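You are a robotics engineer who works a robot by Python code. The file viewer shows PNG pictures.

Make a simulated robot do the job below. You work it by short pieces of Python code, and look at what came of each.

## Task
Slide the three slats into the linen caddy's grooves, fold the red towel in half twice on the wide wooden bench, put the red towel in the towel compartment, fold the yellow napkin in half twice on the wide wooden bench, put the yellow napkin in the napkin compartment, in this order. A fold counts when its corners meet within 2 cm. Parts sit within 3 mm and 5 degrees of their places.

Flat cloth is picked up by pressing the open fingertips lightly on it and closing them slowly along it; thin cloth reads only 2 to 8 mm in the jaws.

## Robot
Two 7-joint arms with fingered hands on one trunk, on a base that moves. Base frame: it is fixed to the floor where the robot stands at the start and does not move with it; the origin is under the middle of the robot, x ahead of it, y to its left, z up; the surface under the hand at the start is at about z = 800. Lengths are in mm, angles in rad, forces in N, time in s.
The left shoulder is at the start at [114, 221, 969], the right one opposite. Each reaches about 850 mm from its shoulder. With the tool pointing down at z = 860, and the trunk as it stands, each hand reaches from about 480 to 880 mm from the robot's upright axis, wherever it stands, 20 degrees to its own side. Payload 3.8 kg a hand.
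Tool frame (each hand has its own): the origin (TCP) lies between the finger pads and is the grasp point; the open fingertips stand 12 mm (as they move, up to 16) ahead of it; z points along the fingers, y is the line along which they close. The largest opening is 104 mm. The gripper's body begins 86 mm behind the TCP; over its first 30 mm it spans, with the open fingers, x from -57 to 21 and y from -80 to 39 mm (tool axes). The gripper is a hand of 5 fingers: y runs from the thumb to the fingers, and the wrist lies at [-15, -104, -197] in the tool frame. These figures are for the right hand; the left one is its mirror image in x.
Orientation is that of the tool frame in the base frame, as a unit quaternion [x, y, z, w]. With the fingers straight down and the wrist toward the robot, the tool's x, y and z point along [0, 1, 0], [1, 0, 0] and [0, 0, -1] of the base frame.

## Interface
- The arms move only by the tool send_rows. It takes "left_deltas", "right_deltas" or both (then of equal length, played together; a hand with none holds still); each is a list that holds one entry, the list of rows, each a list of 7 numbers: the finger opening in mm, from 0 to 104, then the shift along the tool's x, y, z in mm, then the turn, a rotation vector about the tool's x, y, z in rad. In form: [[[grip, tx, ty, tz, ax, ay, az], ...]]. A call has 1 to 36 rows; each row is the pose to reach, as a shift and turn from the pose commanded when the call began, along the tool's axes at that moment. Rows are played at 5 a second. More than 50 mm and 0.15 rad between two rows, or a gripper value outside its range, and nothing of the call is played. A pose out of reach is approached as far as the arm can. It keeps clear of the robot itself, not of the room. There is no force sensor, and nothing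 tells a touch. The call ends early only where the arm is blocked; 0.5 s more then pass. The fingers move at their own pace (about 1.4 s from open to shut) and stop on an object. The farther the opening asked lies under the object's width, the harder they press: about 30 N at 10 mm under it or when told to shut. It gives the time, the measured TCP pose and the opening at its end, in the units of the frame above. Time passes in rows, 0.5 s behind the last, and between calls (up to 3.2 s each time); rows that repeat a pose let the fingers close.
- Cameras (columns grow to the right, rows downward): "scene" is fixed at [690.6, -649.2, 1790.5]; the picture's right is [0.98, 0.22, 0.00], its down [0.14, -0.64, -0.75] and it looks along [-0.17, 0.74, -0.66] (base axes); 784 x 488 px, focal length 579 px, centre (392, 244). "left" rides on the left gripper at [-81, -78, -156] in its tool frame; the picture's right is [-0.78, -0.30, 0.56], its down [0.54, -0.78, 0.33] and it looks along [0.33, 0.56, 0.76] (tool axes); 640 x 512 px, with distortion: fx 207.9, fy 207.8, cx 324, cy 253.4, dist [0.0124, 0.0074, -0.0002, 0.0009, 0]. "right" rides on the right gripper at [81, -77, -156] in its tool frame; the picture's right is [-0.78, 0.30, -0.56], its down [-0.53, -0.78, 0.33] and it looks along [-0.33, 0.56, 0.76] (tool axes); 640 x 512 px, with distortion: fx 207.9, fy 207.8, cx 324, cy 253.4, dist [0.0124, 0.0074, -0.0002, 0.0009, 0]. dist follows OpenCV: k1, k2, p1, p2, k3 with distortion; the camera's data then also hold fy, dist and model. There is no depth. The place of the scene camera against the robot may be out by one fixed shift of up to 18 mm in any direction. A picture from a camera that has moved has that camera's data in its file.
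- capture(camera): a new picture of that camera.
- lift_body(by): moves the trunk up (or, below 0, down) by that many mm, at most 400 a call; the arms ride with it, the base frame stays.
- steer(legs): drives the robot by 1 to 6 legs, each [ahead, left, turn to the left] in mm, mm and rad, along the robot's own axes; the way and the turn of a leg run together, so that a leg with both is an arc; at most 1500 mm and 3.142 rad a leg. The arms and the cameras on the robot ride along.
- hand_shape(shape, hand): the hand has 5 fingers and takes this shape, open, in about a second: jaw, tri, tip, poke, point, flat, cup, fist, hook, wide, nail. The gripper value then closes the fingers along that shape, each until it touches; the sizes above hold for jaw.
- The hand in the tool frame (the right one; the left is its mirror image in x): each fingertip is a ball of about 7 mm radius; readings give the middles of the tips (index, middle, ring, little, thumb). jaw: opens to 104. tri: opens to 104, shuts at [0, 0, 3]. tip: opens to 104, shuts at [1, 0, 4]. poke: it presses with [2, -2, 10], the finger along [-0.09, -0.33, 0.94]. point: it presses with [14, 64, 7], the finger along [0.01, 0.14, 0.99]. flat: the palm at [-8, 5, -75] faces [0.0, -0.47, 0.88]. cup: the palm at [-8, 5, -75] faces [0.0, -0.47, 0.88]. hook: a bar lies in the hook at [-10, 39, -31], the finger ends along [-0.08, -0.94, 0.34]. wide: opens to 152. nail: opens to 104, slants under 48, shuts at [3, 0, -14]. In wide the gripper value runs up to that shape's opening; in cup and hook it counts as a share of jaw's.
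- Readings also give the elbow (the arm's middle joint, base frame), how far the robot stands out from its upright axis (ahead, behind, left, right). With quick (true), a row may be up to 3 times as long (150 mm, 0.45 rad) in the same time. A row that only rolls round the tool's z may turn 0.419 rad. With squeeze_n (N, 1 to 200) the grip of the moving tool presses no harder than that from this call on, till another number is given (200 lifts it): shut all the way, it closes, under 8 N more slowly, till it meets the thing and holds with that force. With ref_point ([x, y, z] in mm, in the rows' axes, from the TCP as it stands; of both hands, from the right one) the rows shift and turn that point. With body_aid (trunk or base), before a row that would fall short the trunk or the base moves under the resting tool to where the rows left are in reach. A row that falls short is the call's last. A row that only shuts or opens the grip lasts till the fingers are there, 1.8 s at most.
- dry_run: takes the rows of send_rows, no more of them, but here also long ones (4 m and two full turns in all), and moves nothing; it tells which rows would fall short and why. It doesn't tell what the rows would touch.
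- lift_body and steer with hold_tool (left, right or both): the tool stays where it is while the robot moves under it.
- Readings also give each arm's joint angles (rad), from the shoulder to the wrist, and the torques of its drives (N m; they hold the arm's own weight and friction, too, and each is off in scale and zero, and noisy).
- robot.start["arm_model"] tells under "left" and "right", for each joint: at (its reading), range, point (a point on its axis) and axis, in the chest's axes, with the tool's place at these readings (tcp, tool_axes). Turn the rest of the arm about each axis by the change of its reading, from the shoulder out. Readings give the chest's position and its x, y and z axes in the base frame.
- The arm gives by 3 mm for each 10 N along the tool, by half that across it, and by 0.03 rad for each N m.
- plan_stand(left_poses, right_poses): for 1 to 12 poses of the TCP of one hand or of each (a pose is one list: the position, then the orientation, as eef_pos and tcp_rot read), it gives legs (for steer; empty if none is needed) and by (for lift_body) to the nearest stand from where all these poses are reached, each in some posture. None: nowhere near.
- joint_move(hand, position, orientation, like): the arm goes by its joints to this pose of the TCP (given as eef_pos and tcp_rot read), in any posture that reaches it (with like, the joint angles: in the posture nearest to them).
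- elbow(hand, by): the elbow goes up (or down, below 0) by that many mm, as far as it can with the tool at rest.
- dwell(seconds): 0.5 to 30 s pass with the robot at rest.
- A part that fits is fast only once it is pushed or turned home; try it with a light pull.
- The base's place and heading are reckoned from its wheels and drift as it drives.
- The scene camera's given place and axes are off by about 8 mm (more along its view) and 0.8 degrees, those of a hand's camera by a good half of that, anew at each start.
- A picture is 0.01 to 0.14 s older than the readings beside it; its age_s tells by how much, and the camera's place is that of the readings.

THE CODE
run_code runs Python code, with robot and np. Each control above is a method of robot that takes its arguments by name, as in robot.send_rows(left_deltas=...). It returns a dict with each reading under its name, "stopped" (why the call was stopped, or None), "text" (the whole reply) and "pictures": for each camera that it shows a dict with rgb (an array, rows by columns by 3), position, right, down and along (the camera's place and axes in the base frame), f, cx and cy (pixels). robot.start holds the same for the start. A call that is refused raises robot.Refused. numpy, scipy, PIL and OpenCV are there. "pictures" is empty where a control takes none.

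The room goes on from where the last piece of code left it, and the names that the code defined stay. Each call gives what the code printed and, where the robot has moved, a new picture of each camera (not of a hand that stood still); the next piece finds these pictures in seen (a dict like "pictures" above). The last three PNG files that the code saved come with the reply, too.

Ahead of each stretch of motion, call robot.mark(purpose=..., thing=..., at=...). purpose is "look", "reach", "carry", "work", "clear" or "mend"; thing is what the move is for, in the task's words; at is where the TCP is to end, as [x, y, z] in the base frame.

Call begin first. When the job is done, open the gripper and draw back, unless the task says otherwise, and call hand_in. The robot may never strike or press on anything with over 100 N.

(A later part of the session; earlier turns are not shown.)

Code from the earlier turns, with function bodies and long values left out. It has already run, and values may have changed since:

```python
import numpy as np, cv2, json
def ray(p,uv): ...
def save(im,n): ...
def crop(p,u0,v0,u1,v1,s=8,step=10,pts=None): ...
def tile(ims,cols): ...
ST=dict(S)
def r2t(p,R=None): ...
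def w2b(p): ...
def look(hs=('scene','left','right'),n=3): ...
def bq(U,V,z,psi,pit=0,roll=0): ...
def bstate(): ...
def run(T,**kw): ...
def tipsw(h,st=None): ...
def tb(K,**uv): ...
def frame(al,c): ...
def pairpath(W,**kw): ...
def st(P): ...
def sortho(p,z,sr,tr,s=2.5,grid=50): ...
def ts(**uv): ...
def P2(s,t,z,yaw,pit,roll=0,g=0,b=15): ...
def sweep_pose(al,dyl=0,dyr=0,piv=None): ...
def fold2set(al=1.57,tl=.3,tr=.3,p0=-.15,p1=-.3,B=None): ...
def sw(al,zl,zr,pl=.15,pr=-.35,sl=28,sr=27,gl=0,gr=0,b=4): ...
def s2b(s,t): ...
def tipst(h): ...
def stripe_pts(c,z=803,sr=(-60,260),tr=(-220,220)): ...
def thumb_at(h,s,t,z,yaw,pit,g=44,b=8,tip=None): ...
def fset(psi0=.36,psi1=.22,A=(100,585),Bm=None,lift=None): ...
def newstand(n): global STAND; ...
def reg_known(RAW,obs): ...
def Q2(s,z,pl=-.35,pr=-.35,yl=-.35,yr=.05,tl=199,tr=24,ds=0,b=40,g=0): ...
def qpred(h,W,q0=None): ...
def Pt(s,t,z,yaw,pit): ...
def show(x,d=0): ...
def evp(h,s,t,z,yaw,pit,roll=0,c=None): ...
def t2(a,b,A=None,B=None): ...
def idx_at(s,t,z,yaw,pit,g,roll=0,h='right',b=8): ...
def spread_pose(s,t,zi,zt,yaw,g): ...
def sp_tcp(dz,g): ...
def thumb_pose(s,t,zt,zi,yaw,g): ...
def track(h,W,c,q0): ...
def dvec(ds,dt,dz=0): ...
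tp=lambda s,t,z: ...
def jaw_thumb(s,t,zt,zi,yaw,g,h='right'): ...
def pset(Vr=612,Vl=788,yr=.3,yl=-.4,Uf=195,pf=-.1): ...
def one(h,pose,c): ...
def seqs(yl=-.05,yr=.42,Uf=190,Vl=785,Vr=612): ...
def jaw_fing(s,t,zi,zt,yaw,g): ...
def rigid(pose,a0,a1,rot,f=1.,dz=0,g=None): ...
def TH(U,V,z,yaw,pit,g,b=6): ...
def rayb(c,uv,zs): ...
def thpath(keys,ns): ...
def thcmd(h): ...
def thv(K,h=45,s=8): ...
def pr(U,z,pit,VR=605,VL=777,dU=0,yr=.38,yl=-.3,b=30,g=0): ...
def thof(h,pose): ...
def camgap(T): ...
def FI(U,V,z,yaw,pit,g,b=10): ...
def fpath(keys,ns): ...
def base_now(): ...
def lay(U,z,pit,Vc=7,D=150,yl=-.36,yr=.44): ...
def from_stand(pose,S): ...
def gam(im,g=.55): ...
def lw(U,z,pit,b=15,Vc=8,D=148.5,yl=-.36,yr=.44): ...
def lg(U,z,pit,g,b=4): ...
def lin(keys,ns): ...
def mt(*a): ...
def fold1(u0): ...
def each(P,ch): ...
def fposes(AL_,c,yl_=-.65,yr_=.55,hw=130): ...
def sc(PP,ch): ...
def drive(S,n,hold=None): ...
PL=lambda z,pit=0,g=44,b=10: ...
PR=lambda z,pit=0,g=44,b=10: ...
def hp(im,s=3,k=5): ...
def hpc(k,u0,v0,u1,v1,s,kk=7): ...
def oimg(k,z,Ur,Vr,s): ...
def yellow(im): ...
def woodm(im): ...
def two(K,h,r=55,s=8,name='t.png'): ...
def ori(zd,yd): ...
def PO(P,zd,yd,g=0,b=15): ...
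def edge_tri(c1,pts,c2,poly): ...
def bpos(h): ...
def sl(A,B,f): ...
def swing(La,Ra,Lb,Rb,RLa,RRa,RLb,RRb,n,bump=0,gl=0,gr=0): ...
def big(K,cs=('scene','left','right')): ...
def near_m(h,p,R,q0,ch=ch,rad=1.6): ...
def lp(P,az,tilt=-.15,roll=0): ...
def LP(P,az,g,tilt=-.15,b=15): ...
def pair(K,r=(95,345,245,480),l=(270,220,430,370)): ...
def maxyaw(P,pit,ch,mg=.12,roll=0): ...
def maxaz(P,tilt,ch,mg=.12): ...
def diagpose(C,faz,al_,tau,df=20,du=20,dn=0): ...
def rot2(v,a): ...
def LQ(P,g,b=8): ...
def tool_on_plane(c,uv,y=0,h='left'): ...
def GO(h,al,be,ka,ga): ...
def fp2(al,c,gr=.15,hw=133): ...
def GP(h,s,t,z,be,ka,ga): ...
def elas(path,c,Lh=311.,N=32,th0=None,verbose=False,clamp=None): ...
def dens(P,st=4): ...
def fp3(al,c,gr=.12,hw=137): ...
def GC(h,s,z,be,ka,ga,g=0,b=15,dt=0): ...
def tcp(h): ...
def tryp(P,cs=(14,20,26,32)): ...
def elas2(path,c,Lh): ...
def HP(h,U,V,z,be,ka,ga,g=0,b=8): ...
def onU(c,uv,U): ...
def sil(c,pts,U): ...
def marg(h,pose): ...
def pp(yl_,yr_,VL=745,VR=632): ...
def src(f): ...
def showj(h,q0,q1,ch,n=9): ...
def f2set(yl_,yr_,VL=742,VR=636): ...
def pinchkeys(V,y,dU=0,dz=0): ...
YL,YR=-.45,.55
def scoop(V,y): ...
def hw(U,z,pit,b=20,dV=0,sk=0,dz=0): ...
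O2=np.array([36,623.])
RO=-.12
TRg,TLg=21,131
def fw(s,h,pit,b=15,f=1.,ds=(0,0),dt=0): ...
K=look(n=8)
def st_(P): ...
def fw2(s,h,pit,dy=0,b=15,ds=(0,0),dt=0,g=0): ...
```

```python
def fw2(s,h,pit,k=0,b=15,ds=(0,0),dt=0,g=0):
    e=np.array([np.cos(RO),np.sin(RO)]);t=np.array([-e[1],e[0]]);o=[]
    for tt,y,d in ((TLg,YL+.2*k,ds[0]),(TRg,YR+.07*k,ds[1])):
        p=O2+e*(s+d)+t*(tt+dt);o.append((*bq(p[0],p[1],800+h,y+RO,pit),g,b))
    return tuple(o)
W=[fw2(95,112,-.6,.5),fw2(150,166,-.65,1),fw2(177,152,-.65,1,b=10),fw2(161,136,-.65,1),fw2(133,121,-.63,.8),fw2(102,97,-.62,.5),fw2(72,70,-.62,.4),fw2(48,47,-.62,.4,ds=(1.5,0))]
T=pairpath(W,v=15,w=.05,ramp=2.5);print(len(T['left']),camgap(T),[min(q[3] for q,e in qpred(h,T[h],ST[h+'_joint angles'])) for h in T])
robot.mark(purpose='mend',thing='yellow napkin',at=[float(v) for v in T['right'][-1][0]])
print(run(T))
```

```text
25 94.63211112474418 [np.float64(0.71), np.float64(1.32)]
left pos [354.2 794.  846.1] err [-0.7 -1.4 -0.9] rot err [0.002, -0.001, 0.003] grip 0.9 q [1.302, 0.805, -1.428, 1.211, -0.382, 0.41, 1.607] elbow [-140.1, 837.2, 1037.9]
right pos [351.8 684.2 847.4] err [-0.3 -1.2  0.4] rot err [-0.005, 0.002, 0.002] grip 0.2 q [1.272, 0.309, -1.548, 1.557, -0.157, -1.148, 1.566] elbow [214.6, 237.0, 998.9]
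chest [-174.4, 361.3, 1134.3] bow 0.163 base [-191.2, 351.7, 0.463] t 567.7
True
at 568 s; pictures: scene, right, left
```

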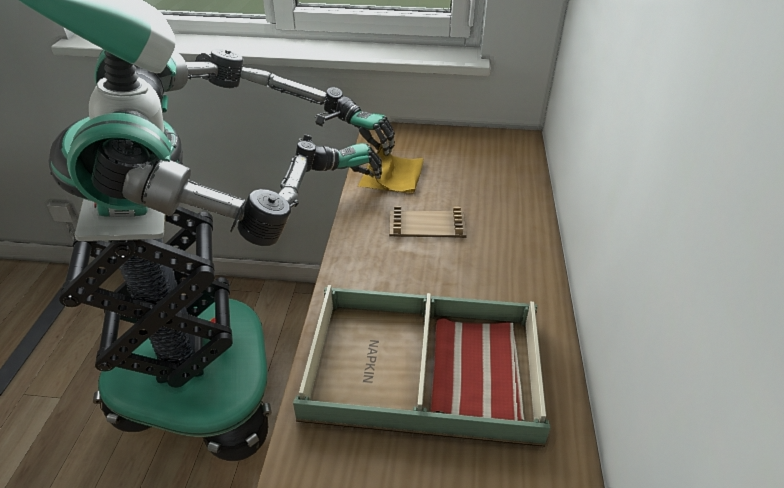

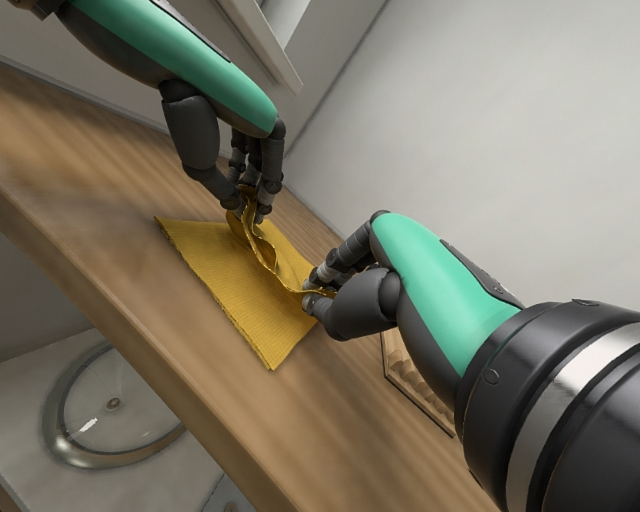

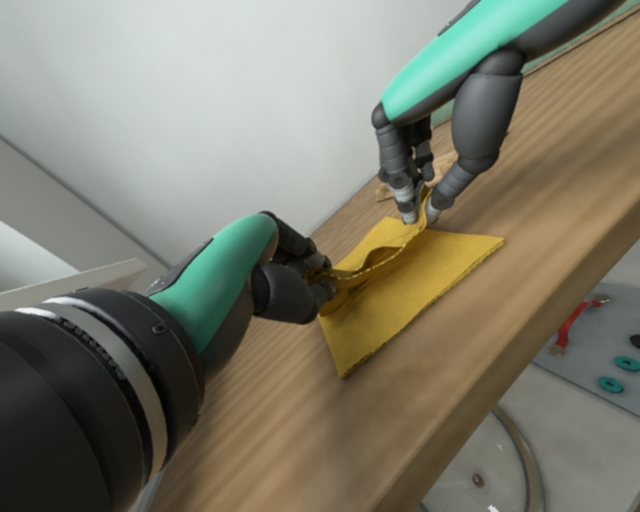

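```python
K=look(n=8)
save(gam(crop(K['scene'],335,120,435,200,s=10,step=10),.8),'a.png');save(crop(K['right'],130,160,370,400,s=4,step=20),'b.png');save(crop(K['left'],280,160,520,400,s=4,step=20),'c.png');print(st_(tcp('left')),st_(tcp('right')))
```

```text
[ 48.8 129.6  46.1] [47.8 19.8 47.4]
at 568 s; pictures: a.png, b.png, c.png
```

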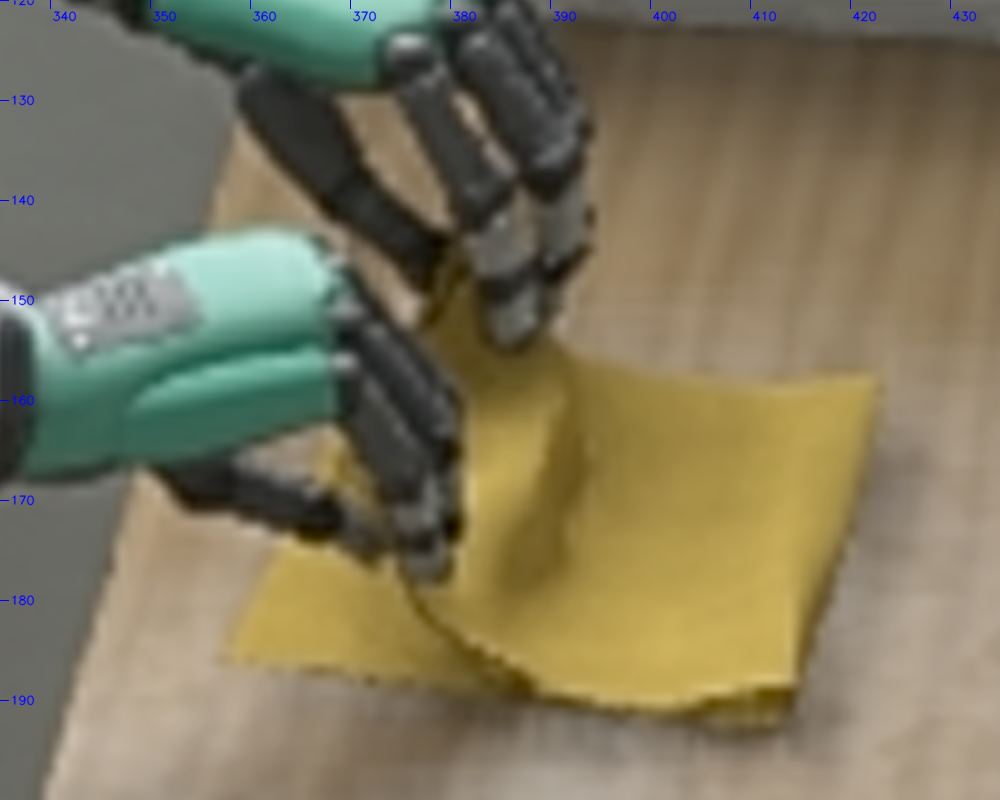

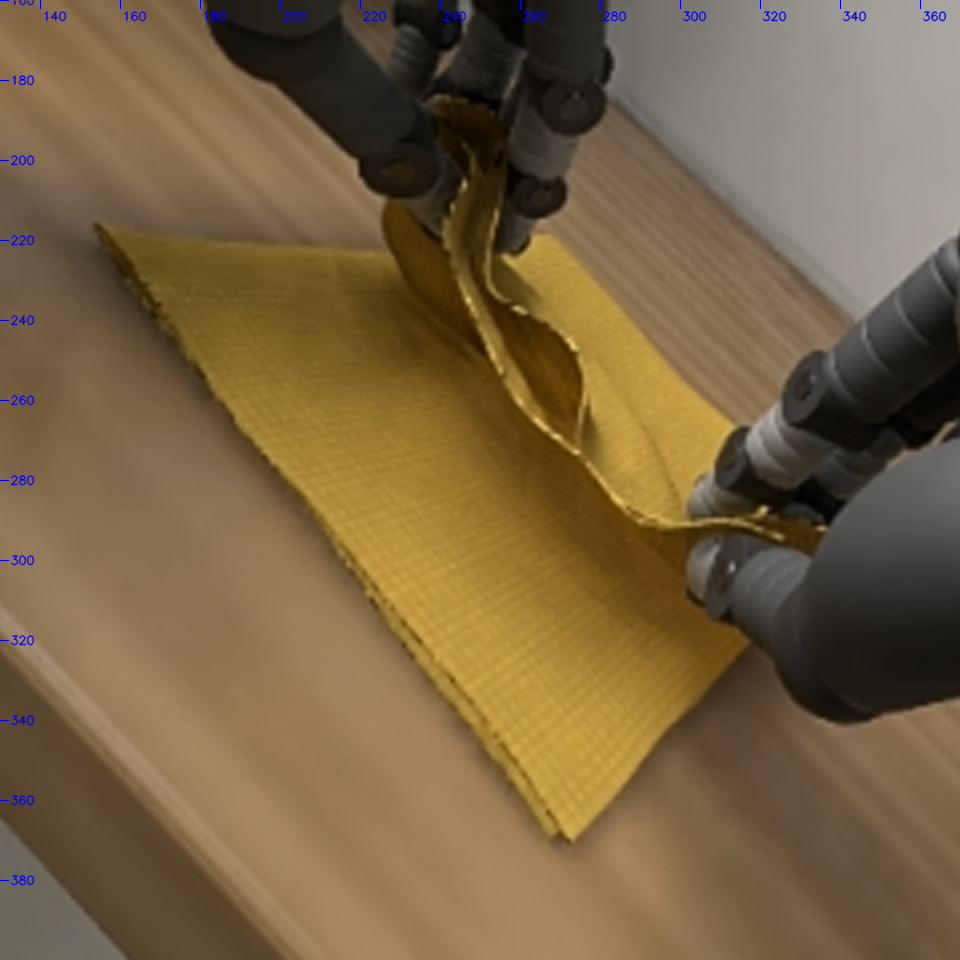

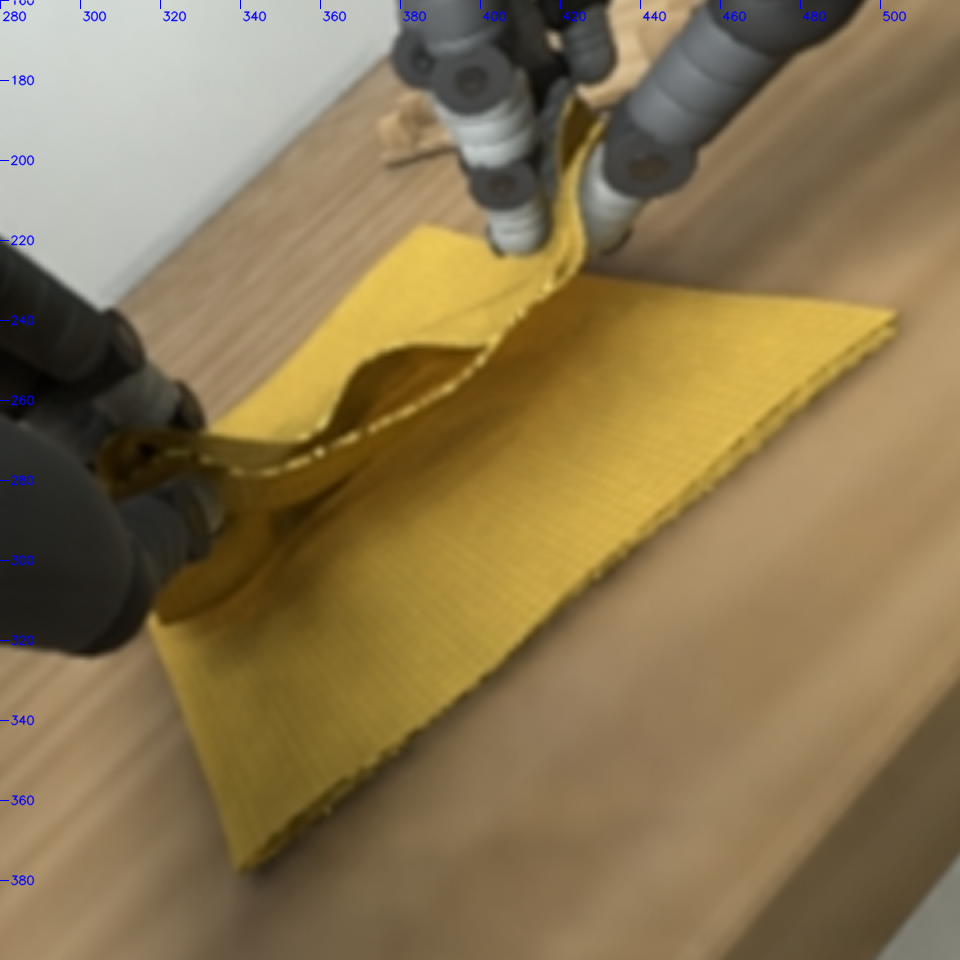

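```python
for uv in [(414.6,190),(416,182),(419,170),(422.8,158.5)]: print('crest',st_(rayb('scene',uv,[812])[0]))
T=pairpath([fw2(32,33,-.62,.4,ds=(2,0)),fw2(19.5,25,-.62,.4,ds=(2.5,0))],v=8,w=.05,ramp=1.5)
robot.mark(purpose='work',thing='yellow napkin',at=[float(v) for v in T['right'][-1][0]])
print(run(T))
K=look(n=8)
save(gam(crop(K['scene'],335,120,435,200,s=10,step=10),.8),'a.png');save(crop(K['right'],170,170,360,360,s=5,step=20),'b.png');save(crop(K['left'],290,160,490,360,s=5,step=20),'c.png');print(st_(tcp('left')),st_(tcp('right')))
```

```text
crest [167.7   4.1  12. ]
crest [164.   42.9  12. ]
crest [160.5 106.   12. ]
crest [159.9 169.4  12. ]
left pos [326.1 795.1 824.1] err [-1.3 -0.6 -0.9] rot err [0.002, -0.001, 0.003] grip 0.9 q [1.208, 0.873, -1.375, 1.29, -0.354, 0.398, 1.532] elbow [-165.1, 841.6, 1026.9]
right pos [323.3 684.6 826. ] err [-0.3 -1.2  1. ] rot err [-0.005, 0.002, 0.002] grip 0.2 q [1.215, 0.281, -1.571, 1.574, -0.223, -1.201, 1.597] elbow [207.7, 244.5, 986.0]
chest [-174.3, 361.2, 1134.3] bow 0.163 base [-191.2, 351.7, 0.463] t 569.5
True
[ 20.7 130.3  24.1] [19.3 19.8 26. ]
at 569 s; pictures: scene, right, left, a.png, b.png, c.png
```

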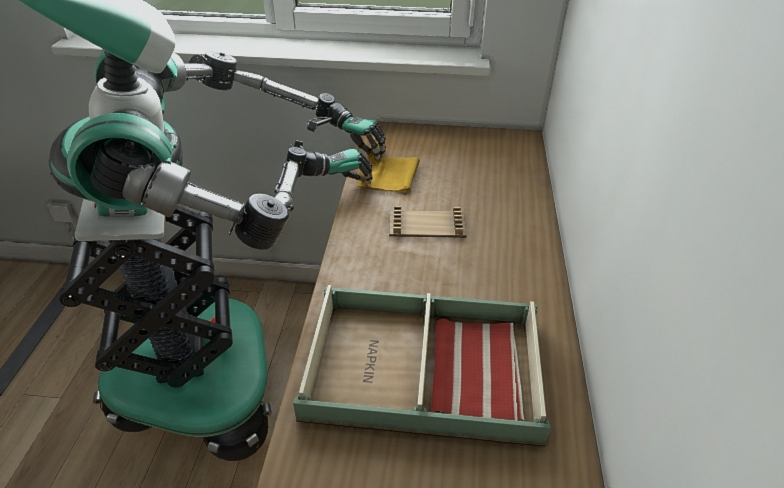

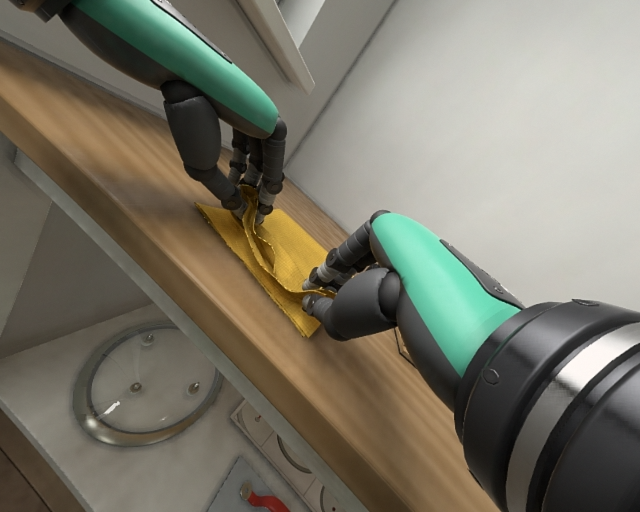

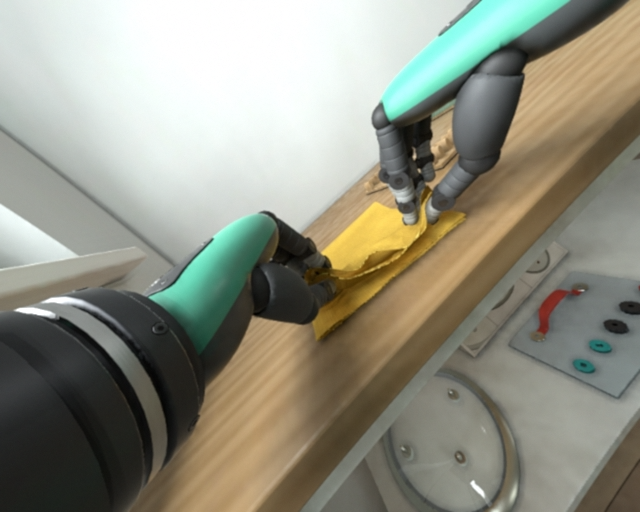

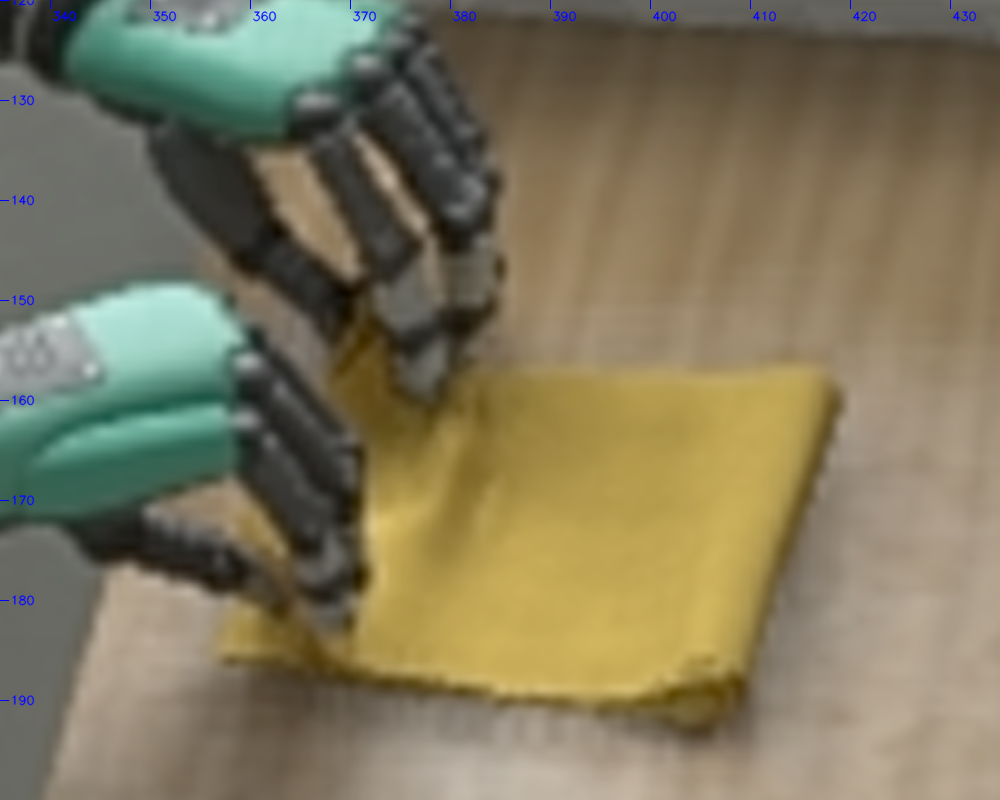

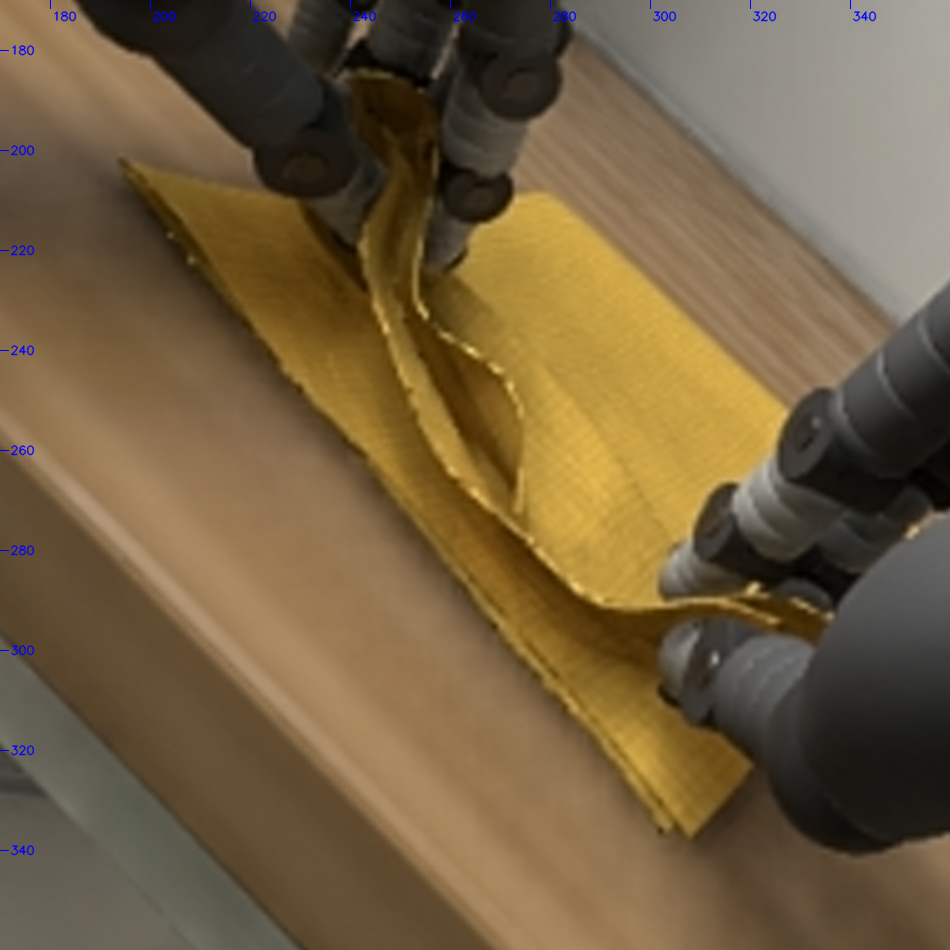

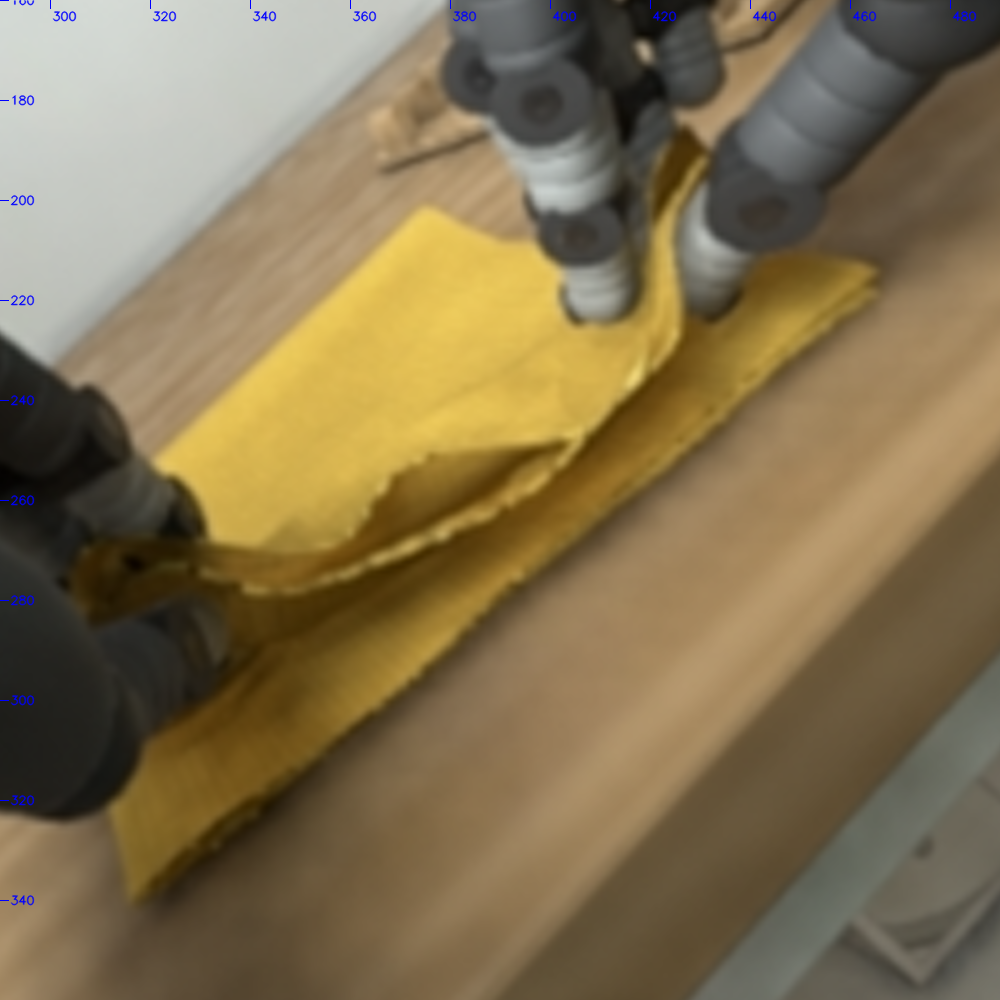

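```python
def etri(pts,poly,c1='right',c2='left',f=None):
    poly=np.array(poly,float);d=np.concatenate([np.linspace(poly[i],poly[i+1],60) for i in range(len(poly)-1)]);out=[]
    for u in pts:
        o=K[c1]['position'];v=ray(K[c1],u)[0];W_=ray(K[c2],d);n=np.cross(v,K[c2]['position']-o);n/=np.linalg.norm(n);i=np.abs(W_@n).argmin()
        P=tb(K,**{c1:u,c2:d[i]})[0];out.append(P);print(u,d[i].round(1),(f or st_)(P))
    return np.array(out)
print('inner held edge')
etri([(314,292),(302,291.5),(290,291),(283,286),(272,274.5),(260,262.5),(251,247),(245,232)],[(431,191.5),(425,200),(423.5,210),(425.5,222),(424,229),(416,238),(407,247),(398,257),(383,265),(365,273),(350,278),(338,278),(330,274.5)])
etri([(243,218),(246,208)],[(350,278),(338,278),(330,274.5),(322,273),(314,276)])
print('upper far',st_(tb(K,left=(465.7,214),right=(308.3,337.3))[0]),'lower far',st_(tb(K,left=(465.7,218),right=(303,336.3))[0]),'crest end',st_(tb(K,left=(316.8,340.8),right=(193.7,201.5))[0]))
print('held bottom',st_(tb(K,left=(431,191.5),right=(326,294.5))[0]),'held crest',st_(tb(K,left=(305,281),right=(240,185))[0]))
for uv in [(410,188),(412,180),(415,170),(419.3,160)]: print('crest',st_(rayb('scene',uv,[812])[0]))
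print('loop top',st_(tb(K,left=(375,201.3),scene=(406.5,186))[0]),tb(K,left=(375,201.3),scene=(406.5,186)),st_(tb(K,right=(279,208.5),scene=(416.5,156.7))[0]))
for h in ('left','right'): print([st_(w2b(r2t(t))) for t in tipsw(h)])
```

```text
inner held edge
(314, 292) [350. 278.] [ 607.1   93.2 -280.2]
(302, 291.5) [424.9 218.5] [ 2.1 27.5 21.2]
(290, 291) [414. 240.] [17.6 38.9  3.6]
(283, 286) [398. 257.] [ 41.1  53.5 -13. ]
(272, 274.5) [398. 257.] [13.9 61.6  3.4]
(260, 262.5) [398. 257.] [-8.3 68.2 16.7]
(251, 247) [424.6 226. ] [-51.3  58.4  46.3]
(245, 232) [365.6 272.7] [-7.8 96.3 25.2]
(243, 218) [346.9 278. ] [ -1.4 110.1  29.4]
(246, 208) [334.1 276.3] [  3.9 117.2  35.7]
upper far [-1.6 -2.3  0.1] lower far [-4.2  1.2 -1.1] crest end [ -1.9 164.6   3.8]
held bottom [ 1.4 11.5 35.9] held crest [  6.9 137.8  47.3]
crest [153.9  10.5  12. ]
crest [151.   50.4  12. ]
crest [149.8 102.7  12. ]
crest [151.  159.2  12. ]
loop top [144.4   1.6  22.6] (array([179.6, 607.3, 822.6]), [[-0.8, -0.1], [-0.2, 0.3]]) [140.6 169.6  14.6]
[array([ 24.2, 116.1,  26.4]), array([ 27.6, 134.9,  26.2]), array([ 27.3, 152.6,  25.6]), array([ 28. , 167.5,  36.7]), array([ 15.1, 125. ,  25.3])]
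[array([14. , 23.8, 23.8]), array([21.5,  8.2, 22.4]), array([30.3, -8.1, 26.2]), array([ 33.1, -21.9,  37.1]), array([ 7.5, 12.9, 18.2])]
at 569 s; pictures: none, as the robot has not moved
```

```python
YW={'left':YL+.08+RO,'right':YR+.028+RO}
def s2UV(s,t):
    e=np.array([np.cos(RO),np.sin(RO)]);return O2+e*s+np.array([-e[1],e[0]])*t
def TF(h,s,t,z,pit,g,b=5,dy=0): return TH(*s2UV(s,t),z,YW[h]+dy,pit,g,b)
th0={h:st_(thcmd(h)) for h in YW};print(th0)
T={}
for h in YW:
    s,t,z=th0[h];z+=800;dt=5 if h=='left' else 0
    keys=[(s,t,z,0),(s+8,t+dt,z,0),(s+8,t+dt,z,0),(s+8,t+dt,z,24),(s-2,t+dt,z-1.5,40),(s-16,t+dt,z-3,44),(s-34,t+dt,z-2,44)]
    T[h]=thpath([(*s2UV(a,b_),c,YW[h],-.62,g) for a,b_,c,g in keys],[3,1,3,2,2,3])
print(camgap(T))
robot.mark(purpose='clear',thing='yellow napkin',at=[float(v) for v in T['right'][-1][0]])
print(run(T))
K=look(n=8)
save(gam(crop(K['scene'],335,120,435,200,s=10,step=10),.8),'a.png');save(crop(K['right'],180,190,370,370,s=5,step=20),'b.png');save(crop(K['left'],290,180,480,360,s=5,step=20),'c.png')
```

```text
{'left': array([ 17.9, 132.6,  18.4]), 'right': array([15.8, 18.6, 18.4])}
94.70511083598998
left pos [310.  795.4 834.9] err [-0.1  0.9 -0.9] rot err [0.001, -0.001, 0.005] grip 43.5 q [1.216, 0.948, -1.386, 1.389, -0.356, 0.372, 1.555] elbow [-184.0, 847.2, 1034.8]
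right pos [304.2 696.4 836.4] err [-0.5  0.6  0.6] rot err [-0.005, 0.002, 0.002] grip 44.9 q [1.222, 0.241, -1.564, 1.593, -0.211, -1.257, 1.576] elbow [207.1, 253.2, 984.9]
chest [-174.4, 361.4, 1134.0] bow 0.164 base [-191.2, 351.7, 0.463] t 572.7
True
at 573 s; pictures: scene, right, left, a.png, b.png, c.png
```

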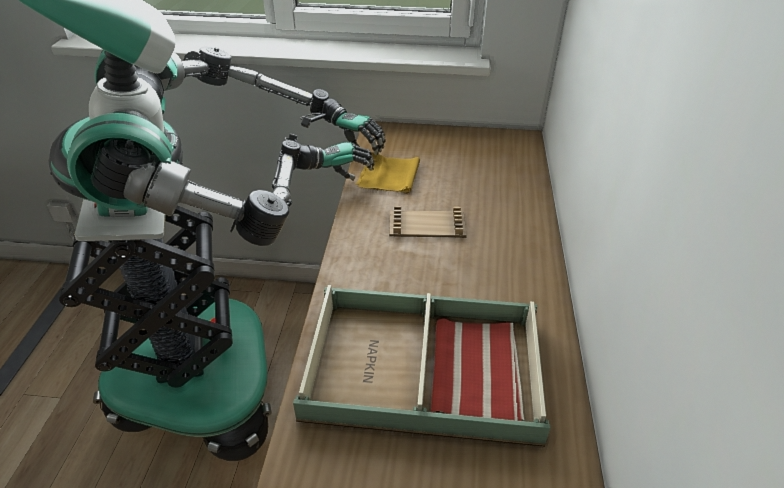

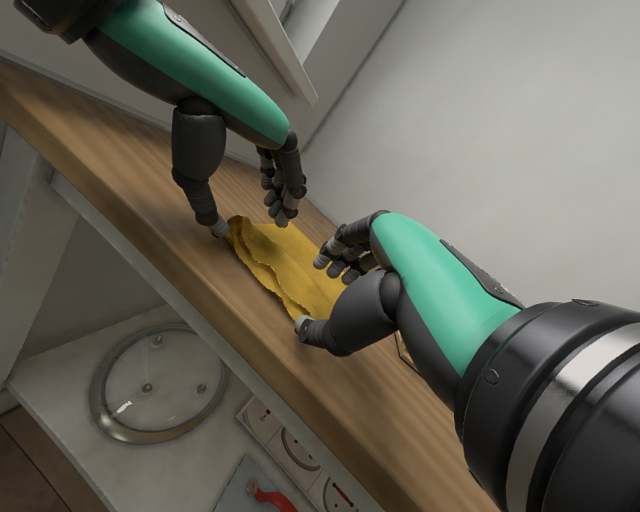

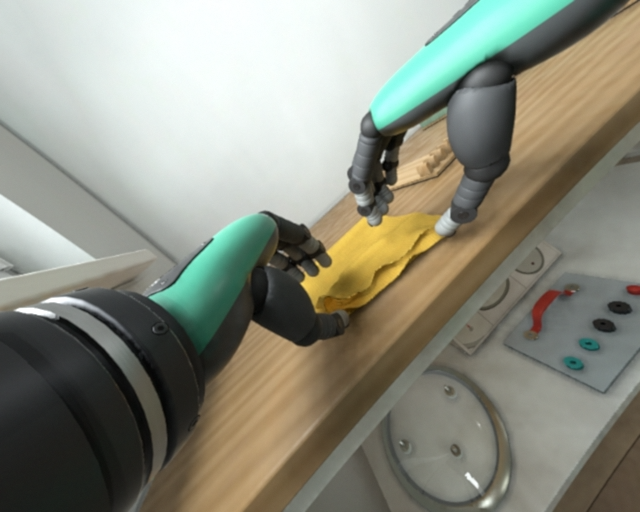

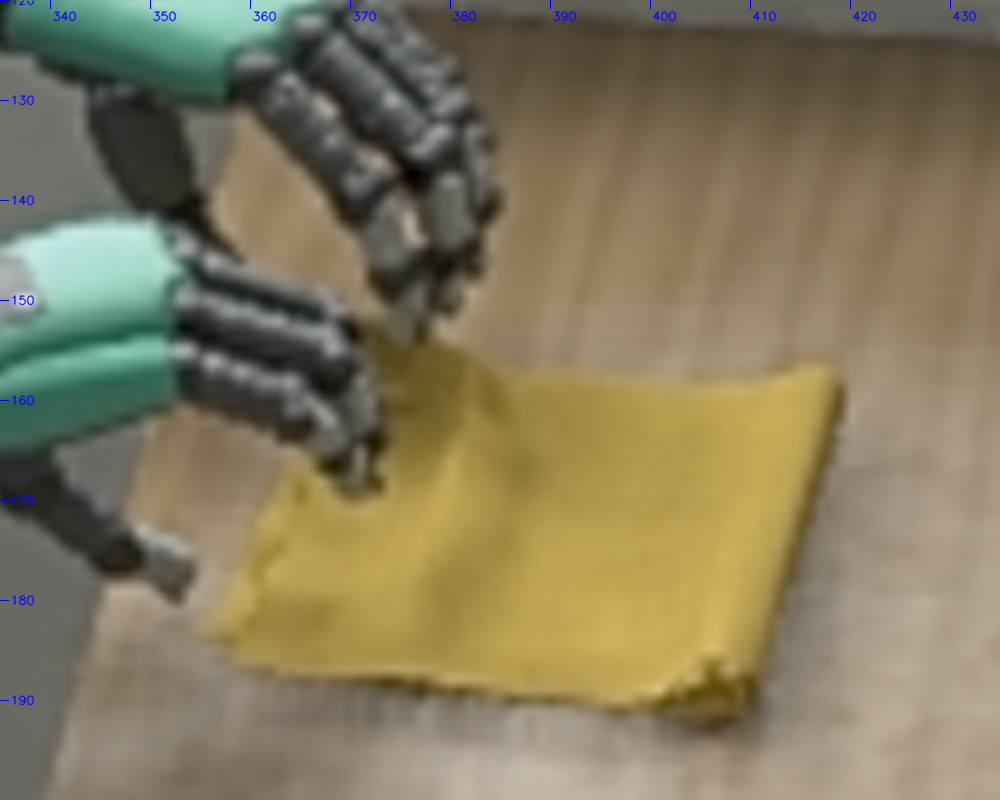

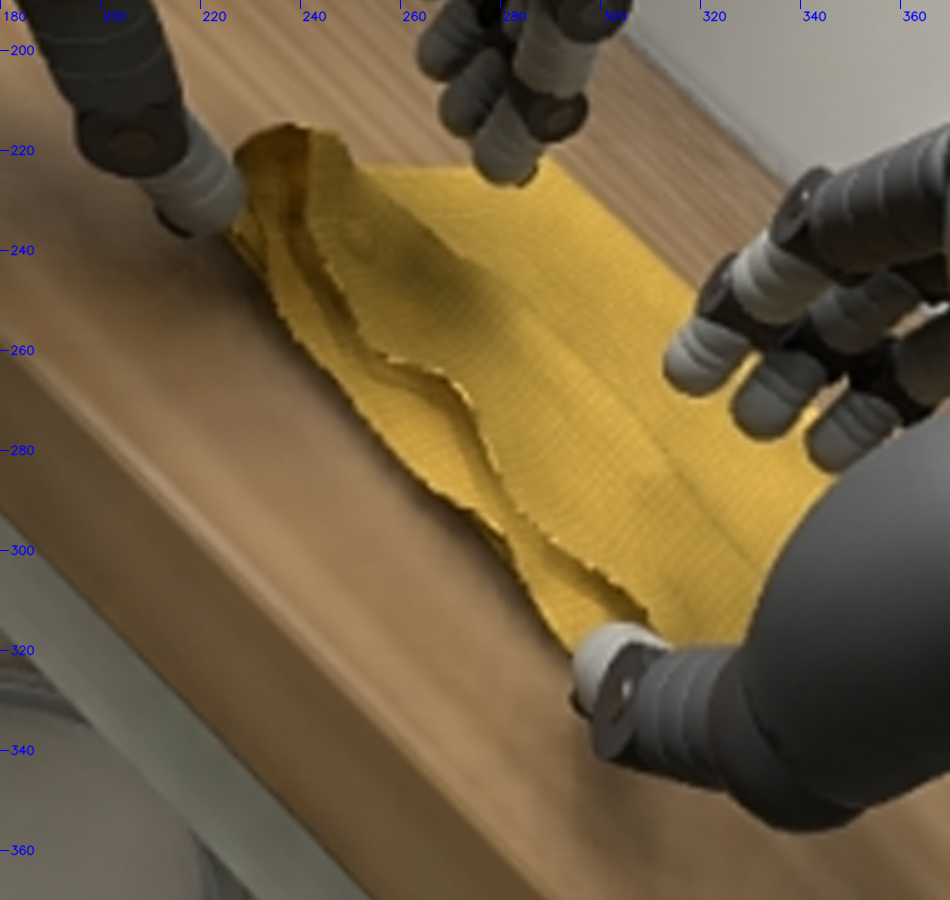

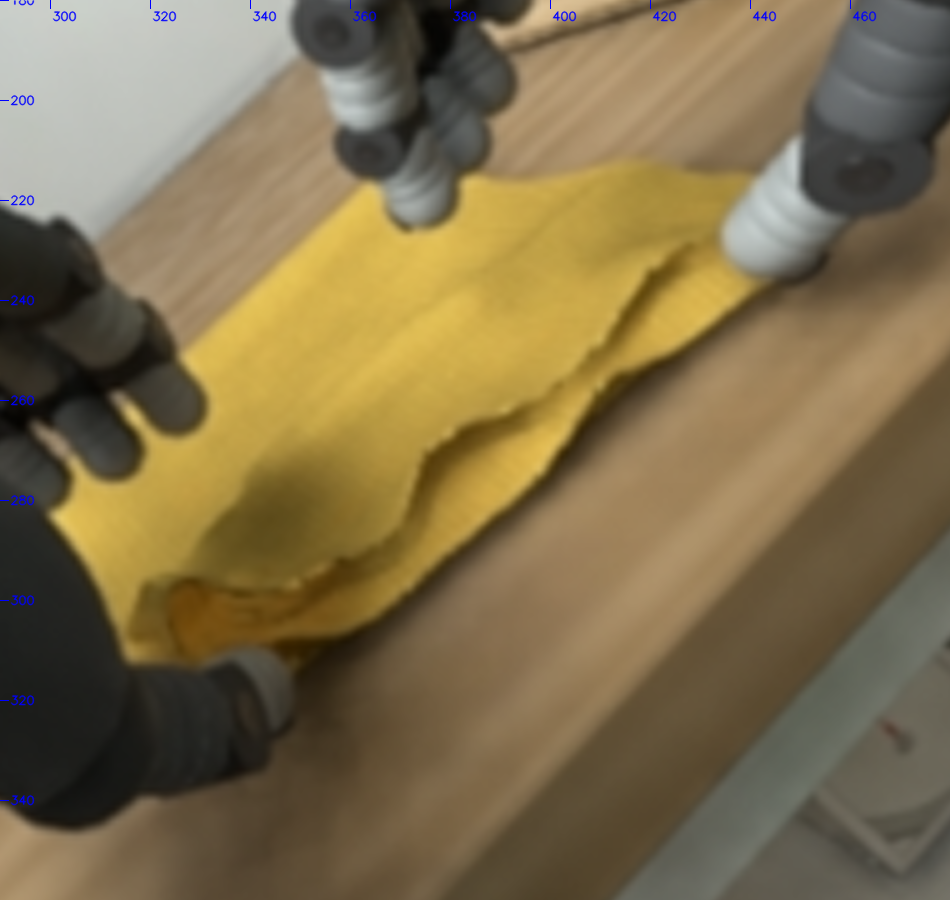

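```python
etri([(309,312),(300,305),(290,298),(282,292),(276,278),(270,266),(256,261),(248,250),(242,232)],[(429,228.5),(420,235),(410,248),(402,257),(390,262),(378,269),(373,276),(370,287),(358,293),(345,297),(332,296)])
etri([(293,319),(286,308),(280,297),(266,287),(255,276),(245,264),(237,254)],[(443,238),(428,249),(413,256),(404,266),(398,275),(385,287),(372,298),(360,306),(348,308)])
T=pairpath([(TF('left',-16,137.5,852,-.62,40,b=15),TF('right',-18,19,850,-.62,40,b=15)),(TF('left',37,137.5,850,-.62,30),TF('right',37,22,848,-.62,30))],v=14,w=.05,ramp=2);print(camgap(T),len(T['left']))
robot.mark(purpose='reach',thing='yellow napkin',at=[float(v) for v in T['right'][-1][0]])
print(run(T))
K=look(n=8)
save(gam(crop(K['scene'],335,130,435,200,s=10,step=10),.8),'a.png');save(crop(K['right'],150,210,360,400,s=5,step=20),'b.png');save(crop(K['left'],310,190,520,390,s=5,step=20),'c.png')
```

```text
(309, 312) [392.4 261. ] [134.5  33.5 -66.7]
(300, 305) [364.9 289.5] [ 411.9   87.6 -244.3]
(290, 298) [402. 257.] [24.1 51.1 -4.8]
(282, 292) [402. 257.] [ 4.4 57.1  6.5]
(276, 278) [359.4 292.3] [119.5 109.4 -60.9]
(270, 266) [349.8 295.5] [101.8 123.5 -43.5]
(256, 261) [366.7 288.6] [ 11.6 102.5   2.3]
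(248, 250) [360.4 291.8] [ -2.1 109.5  12.8]
(242, 232) [342.1 296.8] [ -4.2 125.   22.5]
(293, 319) [429.  248.3] [ 3.5 31.2 -4.4]
(286, 308) [387.2 285. ] [131.7  65.8 -92.9]
(280, 297) [362.  304.6] [ 284.8  123.5 -192.9]
(266, 287) [384.1 287.7] [ 38.6  84.9 -28.8]
(255, 276) [392.7 279.9] [-14.1  81.5   7.7]
(245, 264) [374.  296.3] [ -2.8 102.8   0. ]
(237, 254) [406.7 262.9] [-63.8  78.3  44.3]
94.79621051144873 8
left pos [356.1 794.4 864.8] err [-1.8 -1.5 -0.5] rot err [0.0, -0.002, 0.003] grip 30.4 q [1.356, 0.817, -1.461, 1.23, -0.398, 0.408, 1.663] elbow [-142.1, 841.1, 1050.0]
right pos [354.2 698.  862.8] err [-0.9  2.5 -0.5] rot err [-0.005, 0.002, 0.002] grip 30.0 q [1.288, 0.276, -1.517, 1.531, -0.126, -1.15, 1.524] elbow [216.3, 250.3, 1003.0]
chest [-174.6, 361.3, 1134.4] bow 0.163 base [-191.2, 351.7, 0.463] t 574.8
True
at 575 s; pictures: scene, right, left, a.png, b.png, c.png
```

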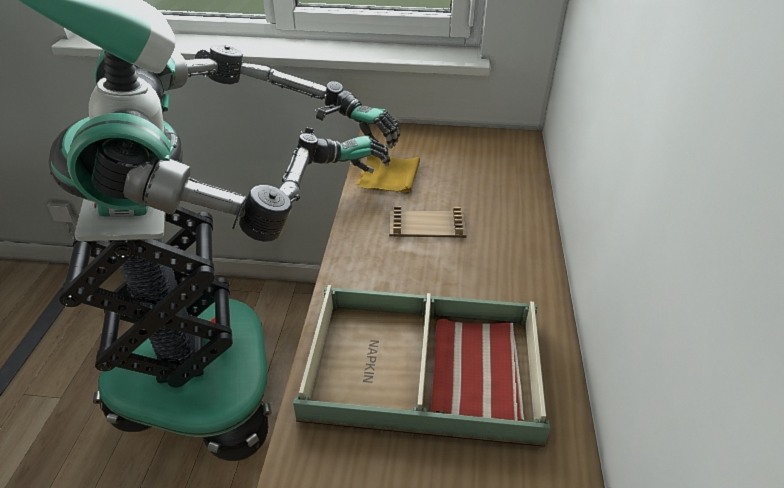

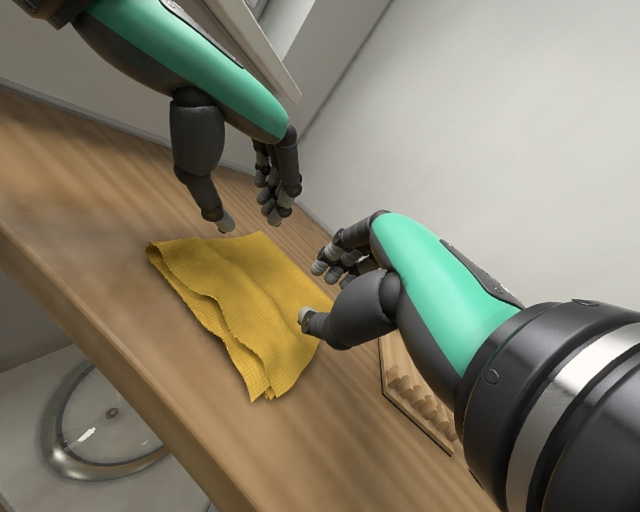

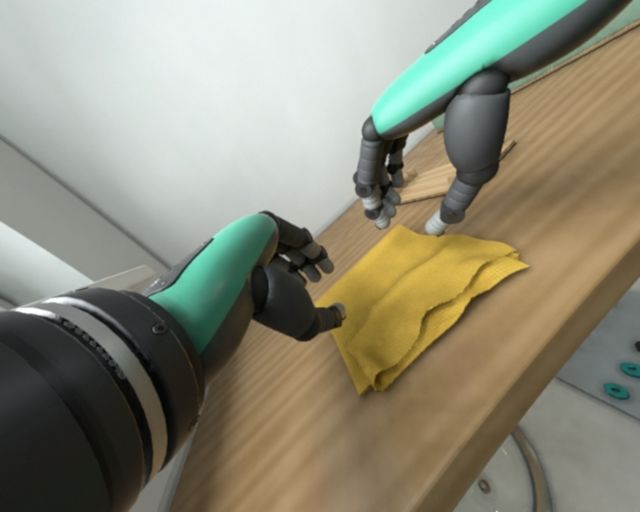

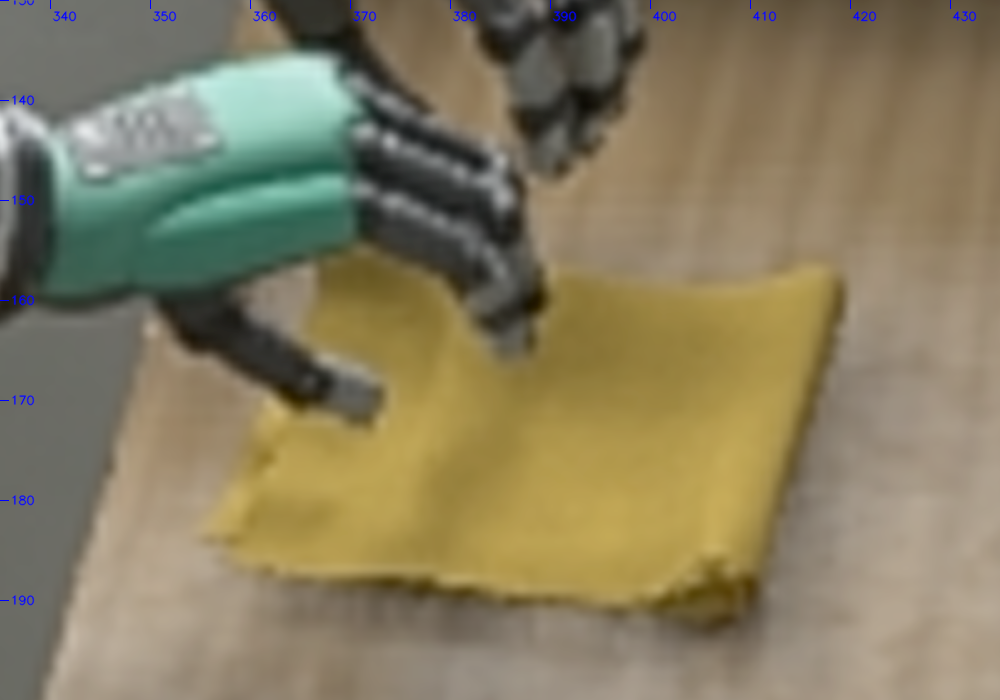

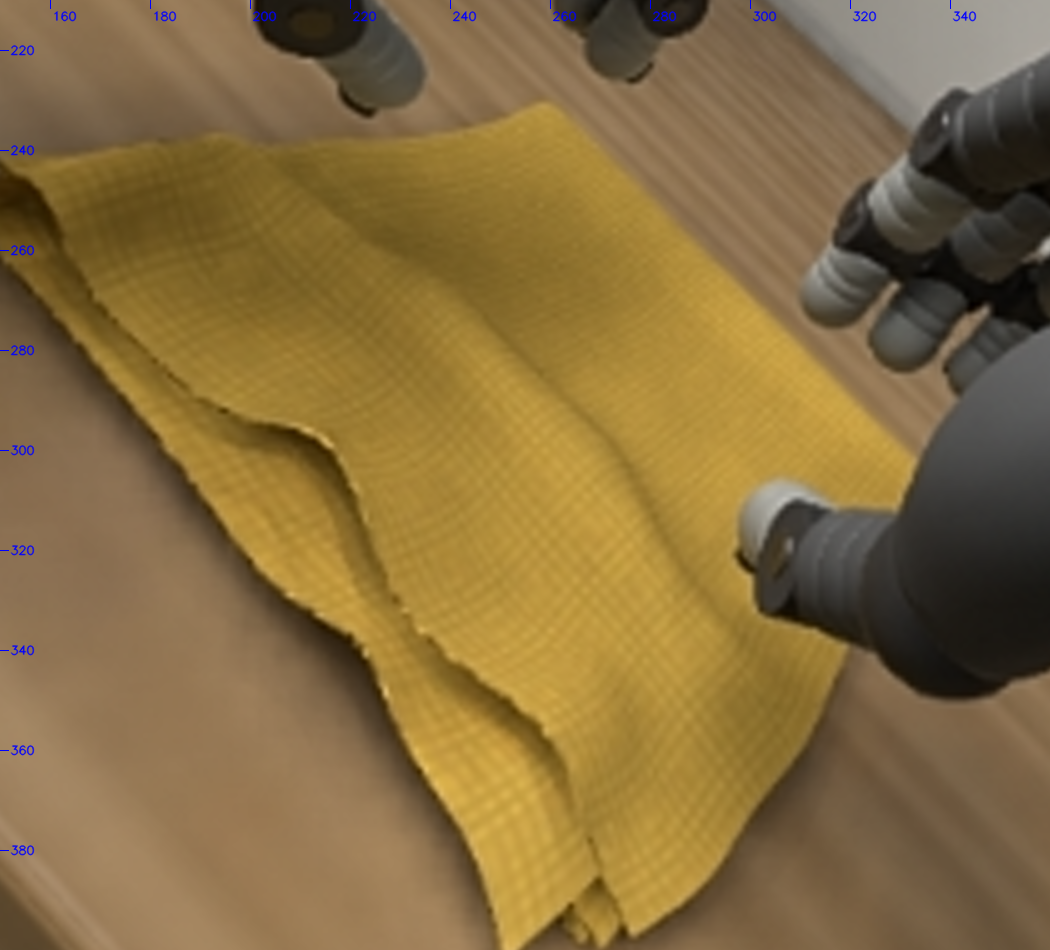

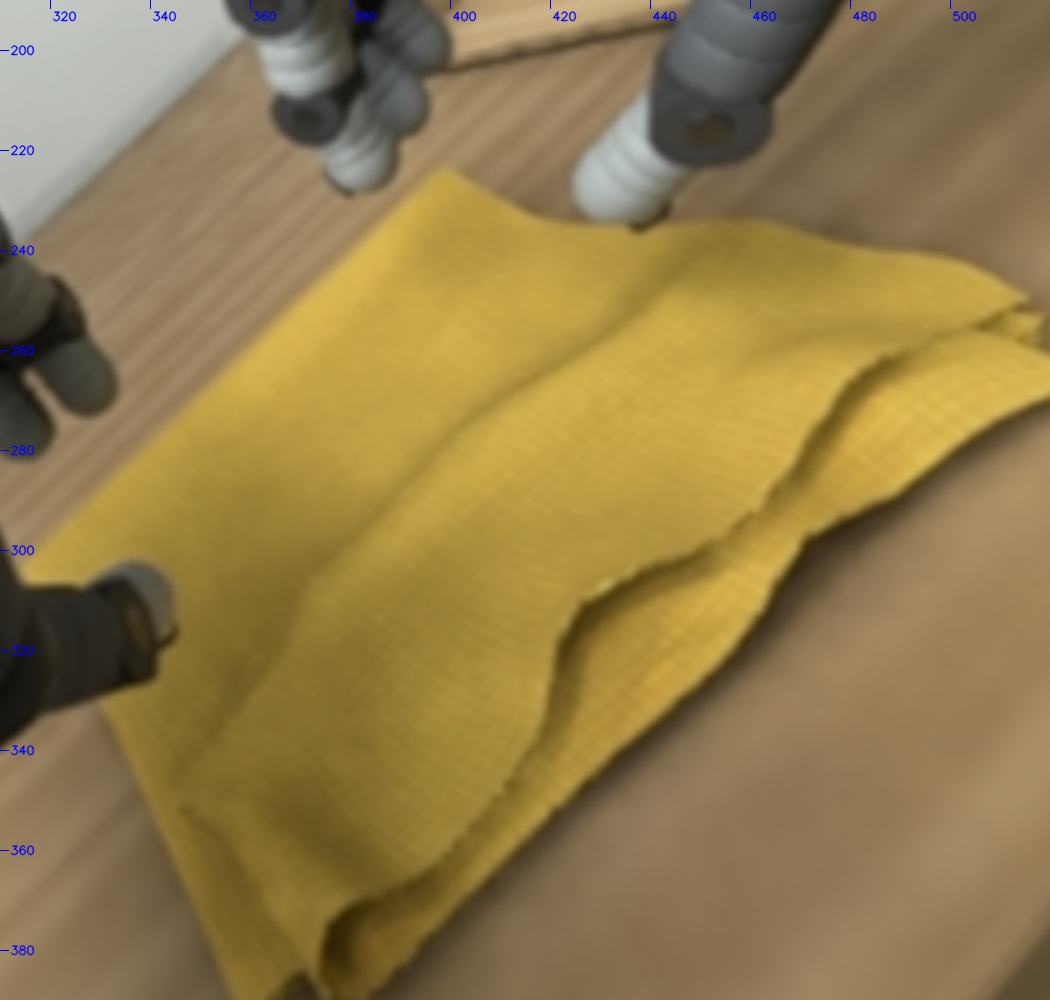

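```python
save(tile([crop(K['right'],235,365,295,415,s=11,step=5),crop(K['left'],485,235,545,285,s=11,step=5)],2),'a.png')
save(tile([crop(K['right'],135,228,195,278,s=11,step=5),crop(K['left'],345,355,405,405,s=11,step=5)],2),'b.png')
```

```text
at 575 s; pictures: a.png, b.png
```

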